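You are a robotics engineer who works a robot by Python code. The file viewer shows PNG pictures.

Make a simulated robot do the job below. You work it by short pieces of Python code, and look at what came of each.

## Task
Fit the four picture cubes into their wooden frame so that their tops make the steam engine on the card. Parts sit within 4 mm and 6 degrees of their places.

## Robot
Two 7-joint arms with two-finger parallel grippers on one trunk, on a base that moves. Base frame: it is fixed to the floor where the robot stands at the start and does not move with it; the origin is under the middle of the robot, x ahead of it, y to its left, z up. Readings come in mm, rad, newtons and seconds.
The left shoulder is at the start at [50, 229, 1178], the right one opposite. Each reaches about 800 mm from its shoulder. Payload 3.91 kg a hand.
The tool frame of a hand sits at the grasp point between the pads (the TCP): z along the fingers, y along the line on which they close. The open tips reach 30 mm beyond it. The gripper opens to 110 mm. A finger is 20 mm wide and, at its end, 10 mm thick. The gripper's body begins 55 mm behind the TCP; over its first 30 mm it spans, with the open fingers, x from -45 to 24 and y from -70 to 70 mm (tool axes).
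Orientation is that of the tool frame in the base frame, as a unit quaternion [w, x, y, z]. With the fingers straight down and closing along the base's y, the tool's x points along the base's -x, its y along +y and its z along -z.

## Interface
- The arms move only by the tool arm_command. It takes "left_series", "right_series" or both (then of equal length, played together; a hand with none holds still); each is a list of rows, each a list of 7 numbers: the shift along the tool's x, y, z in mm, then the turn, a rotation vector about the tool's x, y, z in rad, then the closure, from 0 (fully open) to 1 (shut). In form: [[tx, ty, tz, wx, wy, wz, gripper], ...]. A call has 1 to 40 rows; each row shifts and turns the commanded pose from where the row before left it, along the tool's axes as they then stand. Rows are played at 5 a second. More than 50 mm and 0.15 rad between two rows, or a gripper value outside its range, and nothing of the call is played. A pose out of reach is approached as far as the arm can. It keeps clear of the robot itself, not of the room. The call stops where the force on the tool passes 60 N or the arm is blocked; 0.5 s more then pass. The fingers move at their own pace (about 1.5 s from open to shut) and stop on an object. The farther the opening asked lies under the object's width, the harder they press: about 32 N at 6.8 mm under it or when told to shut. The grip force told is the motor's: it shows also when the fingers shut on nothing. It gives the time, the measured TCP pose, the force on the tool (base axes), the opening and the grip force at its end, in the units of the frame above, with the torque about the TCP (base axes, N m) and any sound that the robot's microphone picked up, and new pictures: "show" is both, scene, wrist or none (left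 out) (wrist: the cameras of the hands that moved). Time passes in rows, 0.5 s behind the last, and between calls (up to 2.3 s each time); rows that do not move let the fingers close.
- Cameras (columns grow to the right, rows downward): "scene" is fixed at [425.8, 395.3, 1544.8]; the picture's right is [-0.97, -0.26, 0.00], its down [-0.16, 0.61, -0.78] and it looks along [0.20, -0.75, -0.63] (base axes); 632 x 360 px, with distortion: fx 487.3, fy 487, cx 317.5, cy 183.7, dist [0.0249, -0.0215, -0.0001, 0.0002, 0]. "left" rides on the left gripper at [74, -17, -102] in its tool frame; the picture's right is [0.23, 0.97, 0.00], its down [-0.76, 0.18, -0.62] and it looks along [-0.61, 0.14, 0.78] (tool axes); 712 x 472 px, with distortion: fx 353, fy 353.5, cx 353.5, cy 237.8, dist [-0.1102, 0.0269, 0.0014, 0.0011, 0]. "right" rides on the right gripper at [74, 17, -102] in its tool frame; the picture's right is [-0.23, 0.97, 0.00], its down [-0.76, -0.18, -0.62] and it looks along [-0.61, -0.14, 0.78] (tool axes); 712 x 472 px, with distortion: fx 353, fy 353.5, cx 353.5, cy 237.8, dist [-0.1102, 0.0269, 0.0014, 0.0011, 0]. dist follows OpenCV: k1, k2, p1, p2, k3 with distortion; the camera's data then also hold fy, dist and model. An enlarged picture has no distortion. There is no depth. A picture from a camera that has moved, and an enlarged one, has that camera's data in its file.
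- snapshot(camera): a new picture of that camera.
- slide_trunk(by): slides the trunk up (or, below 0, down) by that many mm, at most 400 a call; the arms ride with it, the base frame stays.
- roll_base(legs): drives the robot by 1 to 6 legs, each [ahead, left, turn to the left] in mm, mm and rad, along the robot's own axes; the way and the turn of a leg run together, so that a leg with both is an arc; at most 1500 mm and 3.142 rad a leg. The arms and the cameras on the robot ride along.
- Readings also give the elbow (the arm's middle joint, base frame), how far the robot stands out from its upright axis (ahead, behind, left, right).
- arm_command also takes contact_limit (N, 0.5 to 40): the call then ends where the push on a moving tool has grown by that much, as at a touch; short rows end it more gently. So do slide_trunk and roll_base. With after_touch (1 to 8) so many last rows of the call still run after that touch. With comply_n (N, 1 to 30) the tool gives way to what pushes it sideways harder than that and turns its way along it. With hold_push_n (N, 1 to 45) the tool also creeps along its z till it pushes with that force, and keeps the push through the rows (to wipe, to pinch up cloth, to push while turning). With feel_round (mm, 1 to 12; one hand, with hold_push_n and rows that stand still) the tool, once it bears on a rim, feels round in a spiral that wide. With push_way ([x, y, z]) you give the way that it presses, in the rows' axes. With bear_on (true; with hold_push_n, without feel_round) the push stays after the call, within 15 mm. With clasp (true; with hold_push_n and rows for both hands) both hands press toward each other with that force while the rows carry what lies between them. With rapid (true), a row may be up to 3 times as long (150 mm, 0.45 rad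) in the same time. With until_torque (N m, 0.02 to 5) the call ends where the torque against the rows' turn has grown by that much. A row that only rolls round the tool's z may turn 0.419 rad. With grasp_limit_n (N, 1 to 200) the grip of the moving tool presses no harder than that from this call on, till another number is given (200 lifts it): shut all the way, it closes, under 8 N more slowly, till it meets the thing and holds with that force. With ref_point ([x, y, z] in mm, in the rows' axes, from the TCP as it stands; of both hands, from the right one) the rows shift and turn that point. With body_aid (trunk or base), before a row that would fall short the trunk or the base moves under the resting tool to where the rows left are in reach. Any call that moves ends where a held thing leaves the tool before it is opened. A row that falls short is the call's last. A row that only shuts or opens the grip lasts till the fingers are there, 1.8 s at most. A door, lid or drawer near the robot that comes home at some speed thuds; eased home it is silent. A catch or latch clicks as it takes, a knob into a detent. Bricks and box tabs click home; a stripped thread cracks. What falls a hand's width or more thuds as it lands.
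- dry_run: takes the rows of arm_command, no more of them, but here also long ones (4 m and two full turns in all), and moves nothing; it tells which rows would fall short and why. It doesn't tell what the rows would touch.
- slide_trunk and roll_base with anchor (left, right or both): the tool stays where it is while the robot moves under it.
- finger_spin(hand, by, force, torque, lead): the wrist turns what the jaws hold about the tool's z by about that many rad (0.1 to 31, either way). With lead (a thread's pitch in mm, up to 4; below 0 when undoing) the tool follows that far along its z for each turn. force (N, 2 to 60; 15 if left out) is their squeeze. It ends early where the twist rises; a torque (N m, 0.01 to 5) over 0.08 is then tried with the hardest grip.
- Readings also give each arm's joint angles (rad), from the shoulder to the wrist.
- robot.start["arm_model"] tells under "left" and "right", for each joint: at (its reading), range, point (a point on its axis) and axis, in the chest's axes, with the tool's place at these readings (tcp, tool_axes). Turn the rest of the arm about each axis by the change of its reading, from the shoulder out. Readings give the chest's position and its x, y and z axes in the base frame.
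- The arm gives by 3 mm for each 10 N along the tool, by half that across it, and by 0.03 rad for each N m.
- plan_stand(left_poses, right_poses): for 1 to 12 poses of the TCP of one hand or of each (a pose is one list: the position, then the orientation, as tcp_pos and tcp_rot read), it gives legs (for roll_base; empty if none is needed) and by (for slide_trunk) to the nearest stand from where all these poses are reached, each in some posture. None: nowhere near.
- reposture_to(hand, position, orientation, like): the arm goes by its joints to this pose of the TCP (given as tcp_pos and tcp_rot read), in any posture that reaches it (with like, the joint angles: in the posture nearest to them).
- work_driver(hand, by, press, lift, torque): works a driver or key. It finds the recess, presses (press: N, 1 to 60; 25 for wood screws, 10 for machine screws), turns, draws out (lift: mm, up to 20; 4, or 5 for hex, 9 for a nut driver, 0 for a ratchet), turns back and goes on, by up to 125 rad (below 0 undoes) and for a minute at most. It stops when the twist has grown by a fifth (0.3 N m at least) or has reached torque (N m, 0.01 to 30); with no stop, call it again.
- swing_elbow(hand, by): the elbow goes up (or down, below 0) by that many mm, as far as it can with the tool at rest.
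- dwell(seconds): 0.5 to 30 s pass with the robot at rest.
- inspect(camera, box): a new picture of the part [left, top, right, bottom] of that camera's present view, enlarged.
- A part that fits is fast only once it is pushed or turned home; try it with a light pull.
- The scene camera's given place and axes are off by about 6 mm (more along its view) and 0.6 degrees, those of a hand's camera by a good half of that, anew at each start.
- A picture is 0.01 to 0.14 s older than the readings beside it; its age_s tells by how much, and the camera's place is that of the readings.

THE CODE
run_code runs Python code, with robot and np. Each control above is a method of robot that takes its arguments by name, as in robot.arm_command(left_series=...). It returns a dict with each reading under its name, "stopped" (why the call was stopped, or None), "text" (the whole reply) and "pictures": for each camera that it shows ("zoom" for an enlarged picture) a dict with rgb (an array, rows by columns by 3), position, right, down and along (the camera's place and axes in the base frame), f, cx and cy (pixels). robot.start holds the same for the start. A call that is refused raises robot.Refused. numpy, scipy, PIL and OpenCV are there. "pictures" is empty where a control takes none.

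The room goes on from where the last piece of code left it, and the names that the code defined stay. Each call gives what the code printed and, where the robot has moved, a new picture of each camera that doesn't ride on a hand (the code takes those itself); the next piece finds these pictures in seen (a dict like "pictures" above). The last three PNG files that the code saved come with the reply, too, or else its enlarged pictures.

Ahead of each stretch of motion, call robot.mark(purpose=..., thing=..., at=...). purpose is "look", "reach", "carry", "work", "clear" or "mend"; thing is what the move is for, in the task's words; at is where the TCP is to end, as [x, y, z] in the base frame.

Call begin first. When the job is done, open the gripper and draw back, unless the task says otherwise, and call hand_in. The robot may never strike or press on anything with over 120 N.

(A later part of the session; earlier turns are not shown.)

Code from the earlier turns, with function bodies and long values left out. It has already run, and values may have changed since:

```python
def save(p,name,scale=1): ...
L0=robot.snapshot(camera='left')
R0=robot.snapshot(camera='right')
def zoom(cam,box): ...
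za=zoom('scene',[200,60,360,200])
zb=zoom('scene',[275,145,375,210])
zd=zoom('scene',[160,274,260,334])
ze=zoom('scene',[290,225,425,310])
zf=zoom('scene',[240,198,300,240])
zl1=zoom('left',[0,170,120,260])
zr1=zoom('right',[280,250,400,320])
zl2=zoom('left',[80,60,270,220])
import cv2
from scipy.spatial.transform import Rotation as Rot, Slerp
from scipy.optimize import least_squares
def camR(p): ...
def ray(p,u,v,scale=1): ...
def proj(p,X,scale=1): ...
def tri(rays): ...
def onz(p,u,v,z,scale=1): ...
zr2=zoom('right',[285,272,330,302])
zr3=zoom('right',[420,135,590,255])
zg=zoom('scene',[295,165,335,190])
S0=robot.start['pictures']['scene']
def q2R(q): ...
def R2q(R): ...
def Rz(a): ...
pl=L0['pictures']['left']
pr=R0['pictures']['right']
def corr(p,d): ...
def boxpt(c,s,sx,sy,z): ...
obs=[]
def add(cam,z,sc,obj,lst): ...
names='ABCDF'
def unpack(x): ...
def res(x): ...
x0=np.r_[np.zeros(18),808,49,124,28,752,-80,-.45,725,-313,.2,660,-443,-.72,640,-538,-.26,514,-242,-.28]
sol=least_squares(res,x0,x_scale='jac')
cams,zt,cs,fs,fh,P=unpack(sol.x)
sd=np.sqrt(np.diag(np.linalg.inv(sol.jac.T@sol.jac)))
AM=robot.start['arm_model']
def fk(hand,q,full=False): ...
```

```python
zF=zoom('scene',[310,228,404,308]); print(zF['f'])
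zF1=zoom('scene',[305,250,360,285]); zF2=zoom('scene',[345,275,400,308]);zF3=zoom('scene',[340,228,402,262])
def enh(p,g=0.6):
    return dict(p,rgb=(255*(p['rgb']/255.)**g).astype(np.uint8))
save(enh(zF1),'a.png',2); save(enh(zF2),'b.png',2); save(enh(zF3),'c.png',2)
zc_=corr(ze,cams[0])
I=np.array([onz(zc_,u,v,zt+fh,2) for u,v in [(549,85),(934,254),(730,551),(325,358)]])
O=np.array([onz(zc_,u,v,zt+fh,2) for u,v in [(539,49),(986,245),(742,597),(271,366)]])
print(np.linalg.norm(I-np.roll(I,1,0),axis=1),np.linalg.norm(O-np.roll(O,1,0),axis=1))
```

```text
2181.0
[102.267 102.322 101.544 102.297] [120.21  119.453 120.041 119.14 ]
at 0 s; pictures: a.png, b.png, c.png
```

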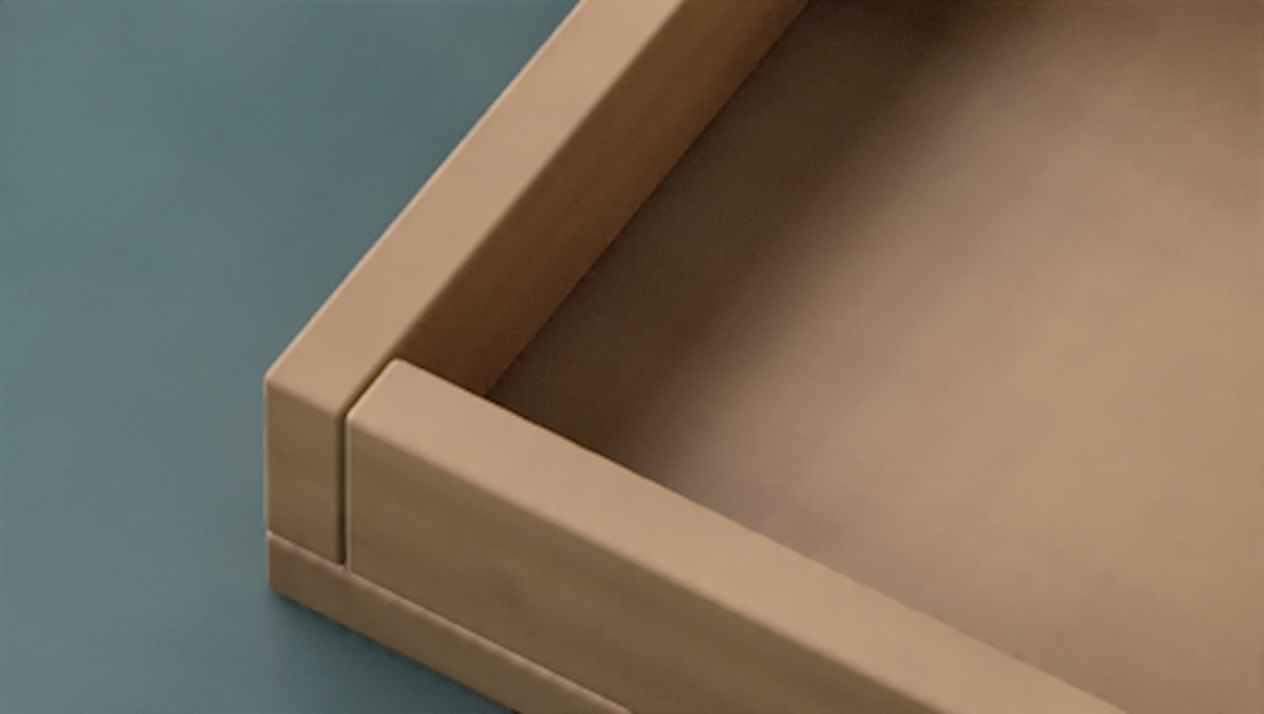

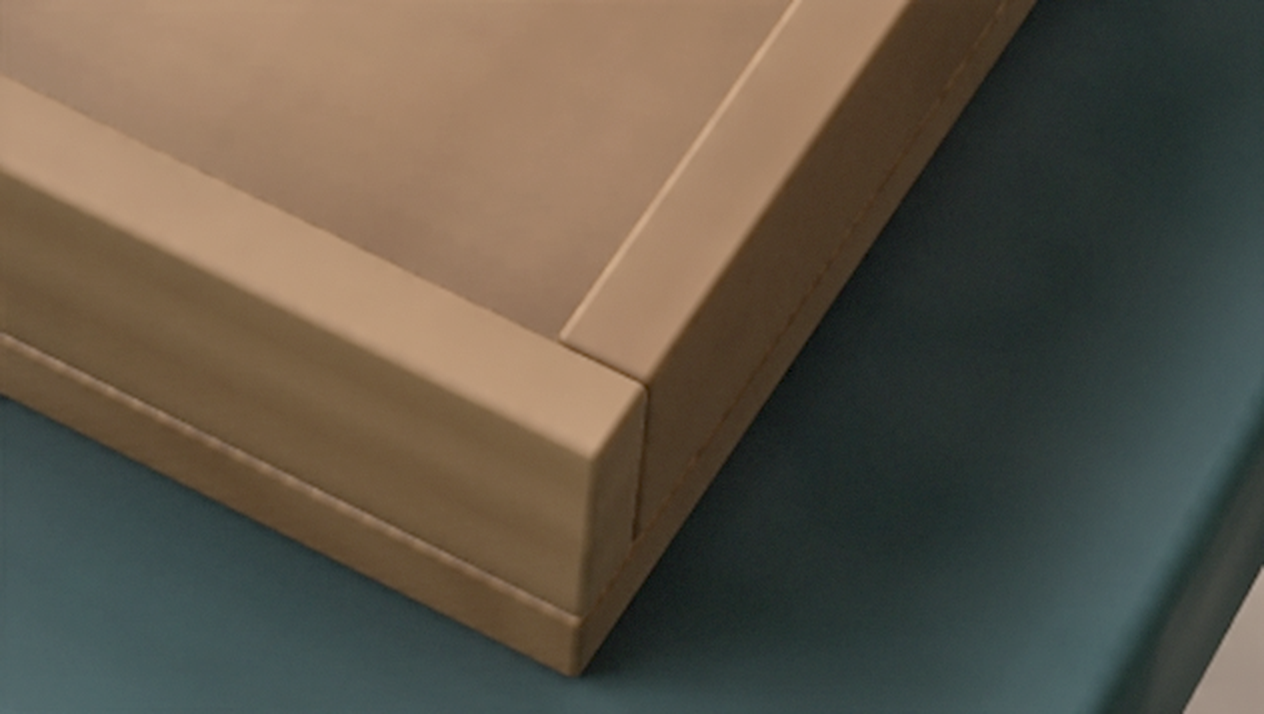

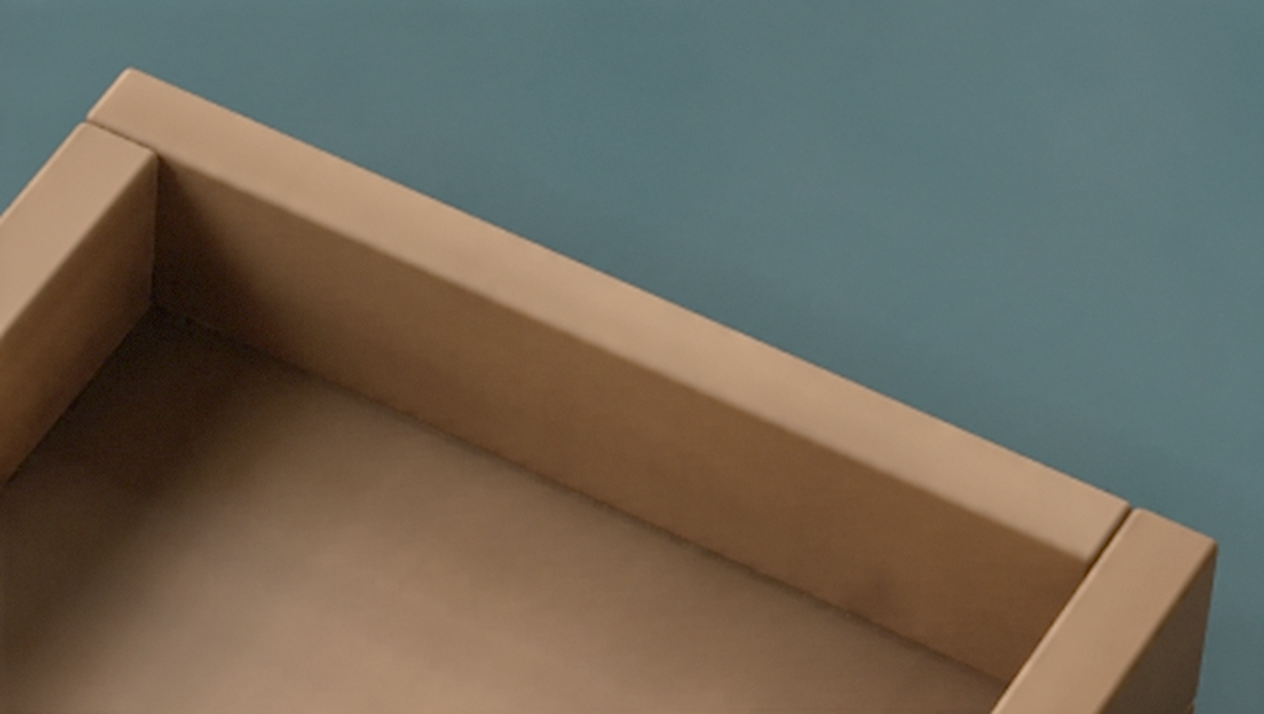

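```python
Zv=np.array([0,0,1.])
def hv(a): return np.array([np.cos(a),np.sin(a),0.])
def T(R,p):
    M=np.eye(4); M[:3,:3]=R; M[:3,3]=p; return M
inv=np.linalg.inv
def grasp(c,n,up,al,s=9,d=22):
    # n: normal of the face the fingers enter; up: the side the hand leans to and the camera is on; al: angle of the hand from 'up'
    al=np.radians(al)
    z=-(np.sin(al)*n+np.cos(al)*up); x=-np.cos(al)*n+np.sin(al)*up
    return T(np.array([x,np.cross(z,x),z]).T, c+25*n+s*up+(d-30)*z)
def ik(hand,Tc,q0,it=60):
    q=np.array(q0,float); rg=np.array(AM[hand]['range'])
    for k in range(it):
        p,R,pts,ax=fk(hand,q,True)
        e=np.r_[(Tc[:3,3]-p)/300,cv2.Rodrigues(Tc[:3,:3]@R.T)[0].ravel()]
        if np.linalg.norm(e)<2e-3: return q,True
        J=np.vstack([np.cross(ax,p-pts).T/300,ax.T])
        dq=J.T@np.linalg.solve(J@J.T+1e-3*np.eye(6),e)
        dq*=min(1,0.5/np.abs(dq).max())
        q=np.clip(q+dq,rg[:,0],rg[:,1])
    return q,False
def margin(hand,q):
    rg=np.array(AM[hand]['range']); return np.minimum(q-rg[:,0],rg[:,1]-q)
rng=np.random.default_rng(0)
def best(hand,Tw,chest,n=8):
    Tc=inv(chest)@Tw; rg=np.array(AM[hand]['range']); b=(-1,None)
    for i in range(n):
        q0=np.array(AM[hand]['at']) if i==0 else rg[:,0]+(rg[:,1]-rg[:,0])*rng.uniform(.15,.85,7)
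        q,ok=ik(hand,Tc,q0,30)
        if ok and margin(hand,q).min()>b[0]: b=(margin(hand,q).min(),q)
    return b
zt=817.
cen={k:np.r_[P[k][:2],zt+25] for k in 'ABCD'}
fy=P['F'][2]; fu=hv(fy); fv=hv(fy+np.pi/2); fc=np.r_[P['F'][:2],zt+33]
slot={'A':fc+25.7*(fu-fv),'B':fc+25.7*(-fu-fv),'D':fc+25.7*(fu+fv),'C':fc+25.7*(-fu+fv)}
nA=hv(P['A'][2]+np.pi/2); nB=hv(P['B'][2]+np.pi); nD=hv(P['D'][2]-np.pi/2)
poses={'pickA':('left',grasp(cen['A'],nA,Zv,55)),'plA':('left',grasp(slot['A'],Zv,fv,55)),
'pickB_l':('left',grasp(cen['B'],nB,Zv,55)),'plB_l':('left',grasp(slot['B'],Zv,-fu,55)),
'pickB_r':('right',grasp(cen['B'],nB,Zv,55)),'plB_r':('right',grasp(slot['B'],Zv,-fu,55)),
'pickD':('right',grasp(cen['D'],nD,Zv,55)),'plD':('right',grasp(slot['D'],Zv,-fv,55)),'plD2':('right',grasp(slot['D'],Zv,fu,60))}
th=np.radians(-15.3); tu=hv(th); tv=hv(th+np.pi/2); t0=np.array([403,-240,0.])
import time
tt=time.time()
for u in (-400,-340,-280):
  for v in (60,):
    for h in (1178,1080):
        ch=T(Rz(th),t0+u*tu+v*tv+h*Zv)
        print(u,v,h,{k:round(float(best(hh,Tw,ch)[0]),2) for k,(hh,Tw) in poses.items()})
print(time.time()-tt)
def pl_(Tw): return [float(a) for a in Tw[:3,3]]+[float(a) for a in R2q(Tw[:3,:3])]
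r=robot.plan_stand(left_poses=[pl_(poses[k][1]) for k in ('pickA','plA')],right_poses=[pl_(poses[k][1]) for k in ('pickB_r','plB_r','pickD','plD')])
print(r['text'])
```

```text
-400 60 1178 {'pickA': -1.0, 'plA': 0.6, 'pickB_l': -1.0, 'plB_l': 0.45, 'pickB_r': 0.34, 'plB_r': 0.3, 'pickD': -1.0, 'plD': 0.83, 'plD2': -1.0}
-400 60 1080 {'pickA': -1.0, 'plA': 0.71, 'pickB_l': -1.0, 'plB_l': 0.49, 'pickB_r': 0.62, 'plB_r': 0.43, 'pickD': -1.0, 'plD': 0.38, 'plD2': -1.0}
-340 60 1178 {'pickA': -1.0, 'plA': 0.79, 'pickB_l': 0.0, 'plB_l': 0.41, 'pickB_r': 0.13, 'plB_r': 0.01, 'pickD': -1.0, 'plD': 0.51, 'plD2': 0.24}
-340 60 1080 {'pickA': -1.0, 'plA': 0.49, 'pickB_l': 0.15, 'plB_l': 0.44, 'pickB_r': 0.74, 'plB_r': 0.06, 'pickD': -1.0, 'plD': 0.51, 'plD2': 0.34}
-280 60 1178 {'pickA': 0.37, 'plA': 0.62, 'pickB_l': 0.05, 'plB_l': 0.41, 'pickB_r': 0.75, 'plB_r': 0.24, 'pickD': -1.0, 'plD': 0.63, 'plD2': 0.49}
-280 60 1080 {'pickA': 0.58, 'plA': 0.28, 'pickB_l': 0.25, 'plB_l': 0.35, 'pickB_r': 0.12, 'plB_r': 0.0, 'pickD': 0.28, 'plD': 0.53, 'plD2': 0.28}
1.912095546722412
legs: None
by: None
at 0 s; pictures: scene
```

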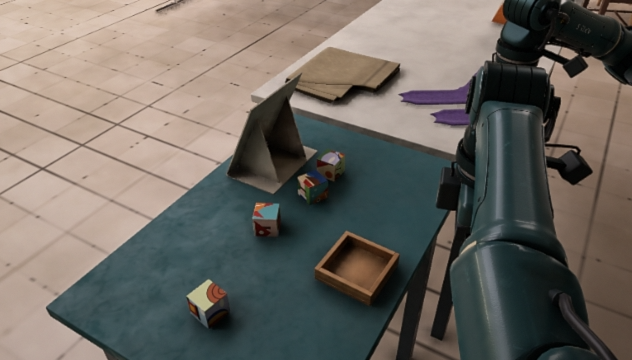

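```python
def endpose(legs,start=(2.5,-2.9,0.002)):
    x,y,h=start
    for a,l,t in legs:
        for i in range(100):
            hh=h+t/200; x+=(a*np.cos(hh)-l*np.sin(hh))/100; y+=(a*np.sin(hh)+l*np.cos(hh))/100; h+=t/100
    return x,y,h
for ks in (['pickA'],['pickA','plA'],['pickD'],['pickD','plD'],['pickB_r','plB_r'],['pickB_l','plB_l'],['pickA','pickD']):
    kw={}
    for k in ks: kw.setdefault(poses[k][0]+'_poses',[]).append(pl_(poses[k][1]))
    r=robot.plan_stand(**kw)
    print(ks,r['text'].replace('\n',' '))
    if r.get('legs') is not None:
        x,y,h=endpose(r['legs']); d=np.array([x,y,0])-t0; print('   u,v,h',d@tu,d@tv,np.degrees(h-th))
```

```text
['pickA'] legs: [[225.0, -75.0, 0.0], [0.0, 0.0, -0.524]] by: 0.0
   u,v,h -212.02818124737854 110.51869468386396 -14.608396905829022
['pickA', 'plA'] legs: [[225.0, -75.0, 0.0], [0.0, 0.0, -0.524]] by: 0.0
   u,v,h -212.02818124737854 110.51869468386396 -14.608396905829022
['pickD'] legs: [[225.0, -225.0, 0.0]] by: 0.0
   u,v,h -172.1579358818348 -34.08546685546171 15.414591559026167
['pickD', 'plD'] legs: [[225.0, -150.0, 0.0]] by: 0.0
   u,v,h -192.0930585646066 38.216613914201076 15.414591559026167
['pickB_r', 'plB_r'] legs: [[75.0, 0.0, 0.0]] by: 0.0
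   u,v,h -376.56746546947517 142.95053008798368 15.414591559026167
['pickB_l', 'plB_l'] legs: [[150.0, -300.0, 0.0]] by: 0.0
   u,v,h -224.5248939687261 -126.32267030789582 15.414591559026167
['pickA', 'pickD'] legs: [[225.0, -150.0, 0.0], [0.0, 0.0, -0.262]] by: -200.0
   u,v,h -192.0930585646066 38.216613914201076 0.40309732659857256
at 0 s; pictures: scene
```

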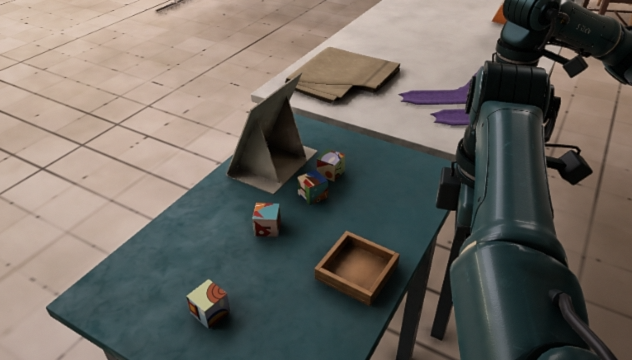

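```python
last=robot.start
def tcpT(r,h): return T(q2R(r[h+'_tcp_rot']),np.array(r[h+'_tcp_pos'],float))
def chestT(r): return T(np.array(r['chest axes'],float).T,np.array(r['chest position'],float))
def rows_from(T0,Ts,gs):
    rows=[]
    if np.isscalar(gs): gs=[gs]*len(Ts)
    for Tn,g in zip(Ts,gs):
        D=inv(T0)@Tn; rows.append([float(a) for a in D[:3,3]]+[float(a) for a in Rot.from_matrix(D[:3,:3]).as_rotvec()]+[float(g)]); T0=Tn
    return rows
def up(Tw,dz): M=Tw.copy(); M[2,3]+=dz; return M
def sh(Tw,d): M=Tw.copy(); M[:3,3]+=d; return M
def back(Tw,d): return sh(Tw,-d*Tw[:3,2])
def mid(T1,T2,sign,f=0.5):
    # interpolation with the roll about tool z taken in the given sense
    D=T1[:3,:3].T@T2[:3,:3]; z2=D[:,2]; ax=np.cross(Zv,z2); an=np.arctan2(np.linalg.norm(ax),z2[2]); ax=ax/(np.linalg.norm(ax)+1e-12)
    Sw=Rot.from_rotvec(ax*an).as_matrix(); Tw_=Sw.T@D; ro=np.arctan2(Tw_[1,0],Tw_[0,0])
    if sign and np.sign(ro)!=sign: ro+=sign*2*np.pi
    return T(T1[:3,:3]@Rot.from_rotvec(ax*an*f).as_matrix()@Rz(ro*f),T1[:3,3]*(1-f)+T2[:3,3]*f)
def dry(hand,Ts,chest=None):
    if chest is not None:
        M=chestT(last)@inv(chest); Ts=[M@t for t in Ts]
    return robot.dry_run(**{hand+'_series':rows_from(tcpT(last,hand),Ts,0.4)})
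def stand(u,v,h,dh=0): return T(Rz(th+dh),t0+u*tu+v*tv+h*Zv)
def seq(pk,plc,sign):
    a=up(pk,100); b=up(plc,80)
    return [back(pk,70),pk,a,mid(a,b,sign,1/3),mid(a,b,sign,2/3),b,plc]
ch=stand(-260,20,1130)
for k,h in (('A','left'),('B_l','left'),('B_r','right'),('D','right')):
    for sg in (1,-1):
        r=dry(h,seq(poses['pick'+k][1],poses['pl'+k][1],sg),ch); print(k,sg,r['text']); 
print(r.keys())
```

```text
A 1 left hand would fall short: row 6, 7 (row 6: joint 7 at its end (1 is at the shoulder); short by 72.0 mm and 0.698 rad; another posture of the arm reaches the last pose; with body_aid the robot looks for a place from which the rows are in reach)
A -1 every row is in reach
B_l 1 left hand would fall short: row 1, 2, 3, 4, 5 (row 1: joint 7 at its end (1 is at the shoulder); short by 111.0 mm and 1.257 rad; another posture of the arm reaches the last pose; with body_aid the robot looks for a place from which the rows are in reach)
B_l -1 left hand would fall short: row 1, 2, 3, 4 (row 1: joint 7 at its end (1 is at the shoulder); short by 111.0 mm and 1.257 rad; another posture of the arm reaches the last pose; with body_aid the robot looks for a place from which the rows are in reach)
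B_r 1 right hand would fall short: row 4, 5, 6, 7 (row 4: the arm would meet the other arm; short by 71.0 mm and 1.082 rad; another posture of the arm reaches the last pose; with body_aid the robot looks for a place from which the rows are in reach)
B_r -1 right hand would fall short: row 4, 5, 6, 7 (row 4: the arm would meet the other arm; short by 68.0 mm and 0.82 rad; another posture of the arm reaches the last pose; with body_aid the robot looks for a place from which the rows are in reach)
D 1 right hand would fall short: row 6, 7 (row 6: the arm would meet the other arm; short by 43.0 mm and 0.401 rad; the last pose is in reach with the trunk moved by 50.0 mm; with body_aid the robot looks for a place from which the rows are in reach)
D -1 right hand would fall short: row 6, 7 (row 6: joint 7 at its end (1 is at the shoulder); short by 47.0 mm and 0.436 rad; the last pose is in reach with the trunk moved by 50.0 mm; with body_aid the robot looks for a place from which the rows are in reach)
dict_keys(['stopped', 'text', 'right hand would fall short', 'pictures'])
at 0 s; pictures: scene
```

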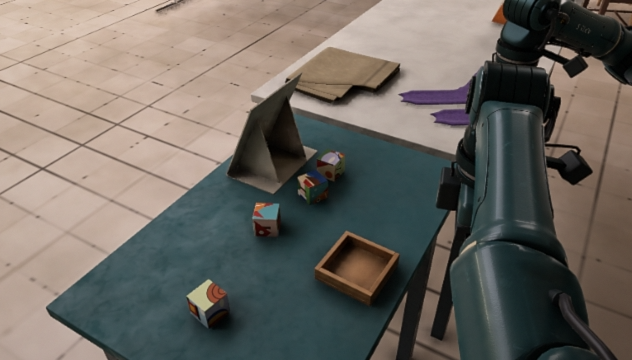

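```python
def lerp(T1,T2,f):
    return T(T1[:3,:3]@Rot.from_rotvec(Rot.from_matrix(T1[:3,:3].T@T2[:3,:3]).as_rotvec()*f).as_matrix(),T1[:3,3]*(1-f)+T2[:3,3]*f)
def relax(hand,q,Tc,n=3):
    rg=np.array(AM[hand]['range'])
    for i in range(n):
        p,R,pts,ax=fk(hand,q,True); J=np.vstack([np.cross(ax,p-pts).T/300,ax.T])
        nv=np.linalg.svd(J)[2][-1]
        g=np.exp(-(q-rg[:,0])/.2)-np.exp(-(rg[:,1]-q)/.2)
        q2,ok=ik(hand,Tc,q+nv*np.clip(nv@g*.1,-.03,.03))
        if ok: q=q2
    return q
def sim(hand,Ts,chest,q=None,show=True):
    q=np.array(last[hand+'_joint angles'] if q is None else q); p,R=fk(hand,q); U,_,Vt=np.linalg.svd(R); Tp=T(U@Vt,p); worst=9
    for Tw in Ts:
        Tc=inv(chest)@Tw; allok=True; mm=9
        for f in np.linspace(0,1,9)[1:]:
            Ti=lerp(Tp,Tc,f); q,ok=ik(hand,Ti,q); q=relax(hand,q,Ti,1); allok&=ok; mm=min(mm,margin(hand,q).min())
        Tp=Tc; worst=min(worst,mm if allok else -1)
        if show: print(allok,np.round(q,2),round(mm,2),'elbow',np.round(fk(hand,q,True)[2][3]+[0,0,chest[2,3]]))
    return q,worst
def via(T1,T2,sg): return [mid(T1,T2,sg,1/3),mid(T1,T2,sg,2/3)]
def home(h,ch): return ch@inv(chestT(last))@tcpT(last,h)
def dry2(Ls,Rs,chest=None):
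    M=np.eye(4) if chest is None else chestT(last)@inv(chest)
    n=max(len(Ls),len(Rs)); Ls=Ls+[Ls[-1]]*(n-len(Ls)); Rs=Rs+[Rs[-1]]*(n-len(Rs))
    return robot.dry_run(left_series=rows_from(tcpT(last,'left'),[M@t for t in Ls],.4),right_series=rows_from(tcpT(last,'right'),[M@t for t in Rs],.4))['text']
ch=stand(-260,20,1150)
print('A'); qA,_=sim('left',seq(poses['pickA'][1],poses['plA'][1],-1),ch)
print('B by left'); s_=seq(poses['pickB_l'][1],poses['plB_l'][1],1); a=up(poses['plA'][1],80)
sim('left',[a]+s_,ch,qA)
print('D'); qD,_=sim('right',seq(poses['pickD'][1],poses['plD'][1],1),ch)
print('B by right'); s_=seq(poses['pickB_l'][1],poses['plB_l'][1],-1); a=up(poses['plD'][1],80)
sim('right',[a]+s_,ch,qD)
```

```text
A
True [ 1.3   0.58 -1.53  0.34 -0.69  1.77 -2.03] 0.24 elbow [ 311.  382. 1078.]
True [ 1.22  0.65 -1.53  0.66 -0.67  1.52 -1.94] 0.28 elbow [ 293.  401. 1061.]
True [ 1.39  0.78 -1.52  0.9  -0.67  1.54 -1.72] 0.47 elbow [ 280.  433. 1108.]
True [ 1.56  0.91 -1.76  1.48 -0.71  1.12 -0.38] 0.54 elbow [ 257.  461. 1143.]
True [ 1.83  0.79 -2.07  1.83 -0.79  0.75  1.01] 0.5 elbow [ 275.  437. 1200.]
True [ 2.16  0.38 -2.37  2.01 -0.64  0.36  2.31] 0.19 elbow [ 301.  332. 1301.]
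True [ 1.97  0.32 -2.45  1.95 -0.75  0.21  2.31] 0.12 elbow [ 331.  314. 1252.]
B by left
True [ 2.14  0.41 -2.35  2.01 -0.72  0.38  2.38] 0.13 elbow [ 302.  338. 1294.]
True [ 1.88 -0.39 -2.39  1.46 -1.91  1.34  2.45] 0.01 elbow [ 323.   98. 1220.]
True [ 1.67 -0.27 -2.39  1.29 -2.11  1.32  2.33] 0.03 elbow [ 345.  132. 1165.]
True [ 1.84 -0.15 -2.17  1.44 -2.08  1.46  2.19] 0.15 elbow [ 347.  168. 1219.]
True [ 2.   -0.1  -2.17  1.79 -1.97  1.37  1.22] 0.27 elbow [ 334.  183. 1268.]
True [ 2.14 -0.08 -2.15  2.07 -1.91  1.24  0.25] 0.31 elbow [ 314.  186. 1307.]
True [ 2.28 -0.1  -2.1   2.31 -1.9   1.1  -0.71] 0.21 elbow [ 290.  180. 1341.]
True [ 2.   -0.2  -2.25  2.23 -2.16  1.19 -0.57] 0.2 elbow [ 328.  152. 1265.]
D
True [ 0.97  0.71 -0.7   0.76 -1.24  1.66 -1.67] 0.01 elbow [ 259. -422. 1026.]
True [ 0.89  0.66 -0.73  0.86 -1.24  1.51 -1.63] 0.37 elbow [ 256. -408. 1001.]
True [ 0.99  0.75 -0.72  1.06 -1.19  1.57 -1.4 ] 0.43 elbow [ 255. -431. 1034.]
True [ 0.96  0.85 -0.88  1.58 -1.26  1.29  0.02] 0.48 elbow [ 234. -451. 1035.]
True [ 1.06  0.77 -1.08  1.88 -1.49  1.16  1.5 ] 0.63 elbow [ 259. -433. 1044.]
True [ 1.14  0.51 -1.2   2.   -1.77  1.25  3.  ] 0.01 elbow [ 307. -364. 1040.]
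True [ 0.96  0.51 -1.25  1.94 -1.92  1.15  2.89] 0.02 elbow [ 282. -364.  994.]
B by right
True [ 1.06  0.48 -1.11  2.   -1.82  1.33  2.97] 0.03 elbow [ 301. -355. 1018.]
False [ 1.29  0.62 -1.75  2.   -2.86  0.95  1.39] 0.0 elbow [ 302. -394. 1075.]
False [ 1.11  0.49 -1.58  1.7  -2.86  0.84  1.21] 0.0 elbow [ 303. -356. 1023.]
False [ 1.31  0.53 -1.53  1.85 -2.65  0.98  1.13] 0.0 elbow [ 319. -368. 1078.]
True [ 1.6   0.46 -1.82  2.08 -2.52  1.21  0.54] 0.23 elbow [ 336. -350. 1154.]
True [ 1.87  0.27 -1.99  2.24 -2.27  1.34 -0.07] 0.27 elbow [ 343. -294. 1231.]
True [ 2.06  0.03 -2.    2.33 -1.95  1.37 -0.74] 0.18 elbow [ 328. -222. 1288.]
True [ 1.85 -0.06 -2.18  2.26 -2.19  1.38 -0.62] 0.19 elbow [ 350. -193. 1224.]
at 0 s; pictures: none, as the robot has not moved
```

```python
def test(u,v,h,al=55):
    ch=stand(u,v,h)
    pA=grasp(cen['A'],nA,Zv,al); qA_=grasp(slot['A'],Zv,fv,al)
    pB=grasp(cen['B'],nB,Zv,al); qB_=grasp(slot['B'],Zv,-fu,al)
    pD=grasp(cen['D'],nD,Zv,al); qD_=grasp(slot['D'],Zv,-fv,al); qD2=grasp(slot['D'],Zv,fu,al)
    Ls=seq(pA,qA_,-1)+[up(qA_,70)]+seq(pB,qB_,1)
    print(u,v,h,al)
    print('  L',dry('left',Ls,ch)['text'][:200])
    print('  R',dry2([back(pA,70)],seq(pD,qD_,1),ch)[:200])
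    print('  R2',dry2([back(pA,70)],seq(pD,qD2,1),ch)[:200])
for a in [(-260,0,1178,58),(-240,0,1178,58),(-220,0,1178,58),(-240,20,1178,58)]: test(*a)
```

```text
-260 0 1178 58
  L left hand would fall short: row 1, 2 (row 1: the arm is stretched; short by 25.0 mm and 0.087 rad; another posture of the arm reaches the last pose; with body_aid the robot looks for a place from whic
  R left hand would fall short: row 1, 2, 3, 4, 5, 6, 7 (row 1: the arm is stretched; short by 25.0 mm and 0.087 rad; the last pose is in reach with the trunk moved by -100.0 mm; with body_aid the robot l
  R2 left hand would fall short: row 1, 2, 3, 4, 5, 6, 7 (row 1: the arm is stretched; short by 25.0 mm and 0.087 rad; the last pose is in reach with the trunk moved by -100.0 mm; with body_aid the robot l
-240 0 1178 58
  L left hand would fall short: row 1 (row 1: the arm is stretched; short by 4.0 mm and 0.017 rad; another posture of the arm reaches the last pose; with body_aid the robot looks for a place from which th
  R left hand would fall short: row 1, 2, 3, 4, 5, 6, 7 (row 1: the arm is stretched; short by 4.0 mm and 0.017 rad; the last pose is in reach with the trunk moved by -50.0 mm; with body_aid the robot loo
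  R2 left hand would fall short: row 1, 2, 3, 4, 5, 6, 7 (row 1: the arm is stretched; short by 4.0 mm and 0.017 rad; the last pose is in reach with the trunk moved by -50.0 mm; with body_aid the robot loo
-220 0 1178 58
  L every row is in reach
  R every row is in reach
  R2 every row is in reach
-240 20 1178 58
  L every row is in reach
  R every row is in reach
  R2 every row is in reach
at 0 s; pictures: scene
```

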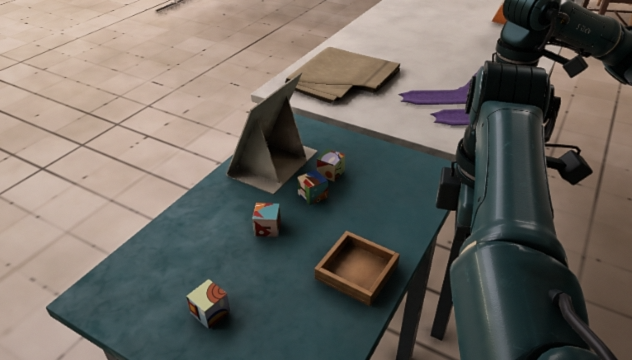

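```python
test(-205,15,1178,58); test(-225,15,1178,58)
def zoom_at(cam,base,X,w):
    u,v=proj(base,X)[0]; H,W=base['rgb'].shape[:2]; h=w*H/W
    return zoom(cam,[float(max(0,u-w/2)),float(max(0,v-h/2)),float(min(W,u+w/2)),float(min(H,v+h/2))])
SZ={k:zoom_at('scene',S0,cen[k],105) for k in 'ABCD'}
goal=t0-225*tu+15*tv
f_=lambda a: np.array(endpose([[a[0],a[1],th-0.002]]))[:2]-goal[:2]
leg=least_squares(f_,[200,-100]).x; print(goal,leg)
robot.mark(purpose='reach',thing='picture cubes',at=[float(a) for a in home('left',stand(-225,15,1178))[:3,3]])
last=robot.roll_base(legs=[[float(leg[0]),float(leg[1]),float(th-0.002)]])
print(last['text'])
L1=robot.snapshot(camera='left')['pictures']['left']; R1=robot.snapshot(camera='right')['pictures']['right']
save(L1,'a.png',1.5); save(R1,'b.png',1.5)
print({k:v for k,v in last['pictures']['scene'].items() if k!='rgb'})
```

```text
-205 15 1178 58
  L left hand would fall short: row 14, 15 (row 14: the arm would meet the robot's body; short by 19.0 mm and 0.279 rad; the last pose is in reach with the trunk moved by 50.0 mm; with body_aid the robot 
  R every row is in reach
  R2 every row is in reach
-225 15 1178 58
  L every row is in reach
  R every row is in reach
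  R2 every row is in reach
[ 189.933 -166.16     0.   ] [ 207.988 -137.477]
t: 2.2
left_tcp_pos: [517.9, -287.9, 1135.1]
left_tcp_rot: [0.001, 0.134, 0.991, 0.0]
left_wrist_force: [-0.1, 0.0, -0.9]
left_ft_torque: [0.01, 0.02, -0.02]
left_gripper_width: 110.0
left_gripper_force: 0.0
left_joint angles: [1.957, 0.19, -1.497, 1.738, -1.171, 1.646, -1.562]
left_elbow: [581.6, 6.4, 1295.4]
right_tcp_pos: [377.7, -606.8, 1109.3]
right_tcp_rot: [-0.001, 0.134, 0.991, 0.0]
right_wrist_force: [0.6, -0.6, -0.5]
right_ft_torque: [0.03, 0.02, -0.02]
right_gripper_width: 110.1
right_gripper_force: 0.1
right_joint angles: [0.834, 1.508, -0.351, 2.19, -1.309, 1.986, -2.429]
right_elbow: [122.6, -704.3, 1174.4]
trunk travel left (down, up): [-398.0, 105.0]
robot x, y, heading: [192.2, -164.7, -0.274]
stands out: [407.0, 295.0, 316.0, 602.0]
chest position: [187.7, -163.5, 1178.9]
chest axes: [[0.9637, -0.2669, -0.0004], [0.2669, 0.9637, 0.0004], [0.0003, -0.0005, 1.0]]
{'position': array([ 425.8,  395.3, 1544.8]), 'right': array([-0.967, -0.256,  0.   ]), 'down': array([-0.161,  0.607, -0.778]), 'along': array([ 0.2  , -0.752, -0.628]), 'f': 487.3, 'cx': 317.5, 'cy': 183.7, 'fy': 487.0, 'dist': array([ 0.025, -0.021, -0.   ,  0.   ,  0.   ]), 'model': 'radial', 'age_s': 0.07}
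at 2 s; pictures: scene, a.png, b.png
```

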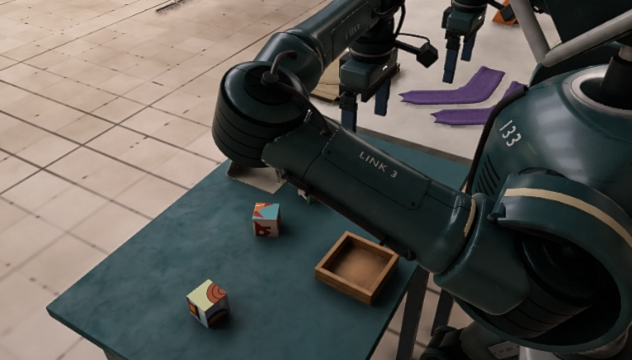

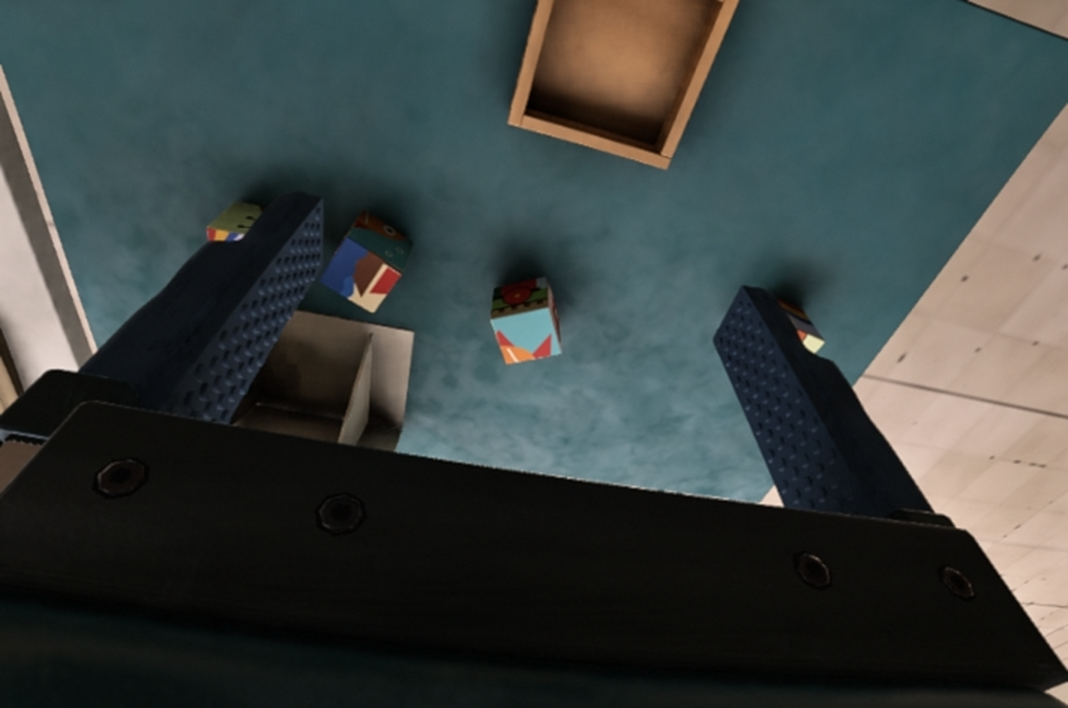

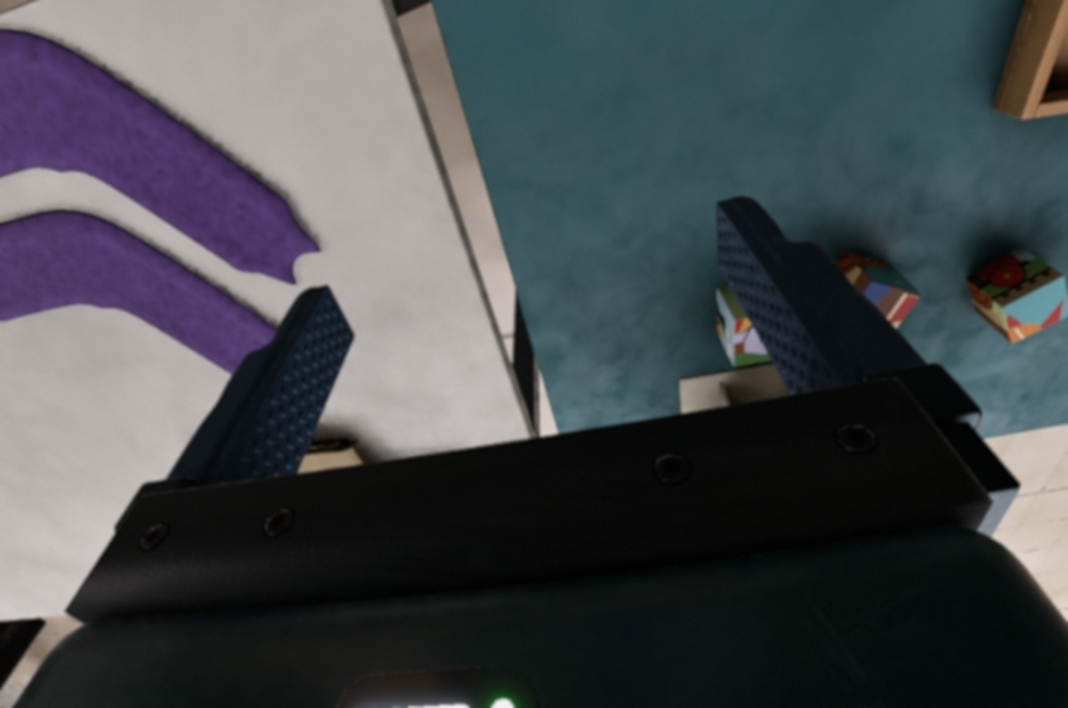

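```python
R1z={k:zoom_at('right',R1,cen[k],118) for k in 'BCD'}
L1z={k:zoom_at('left',L1,cen[k],118) for k in 'ABCD'}
L1z['F']=zoom('left',[320,0,510,126]); R1z['F']=zoom('right',[594,5,712,83])
save(enh(R1z['D'],.8),'a.png',2); save(enh(R1z['B'],.7),'b.png',1.5); save(enh(L1z['B'],.7),'c.png',1.5)
```

```text
at 2 s; pictures: a.png, b.png, c.png
```

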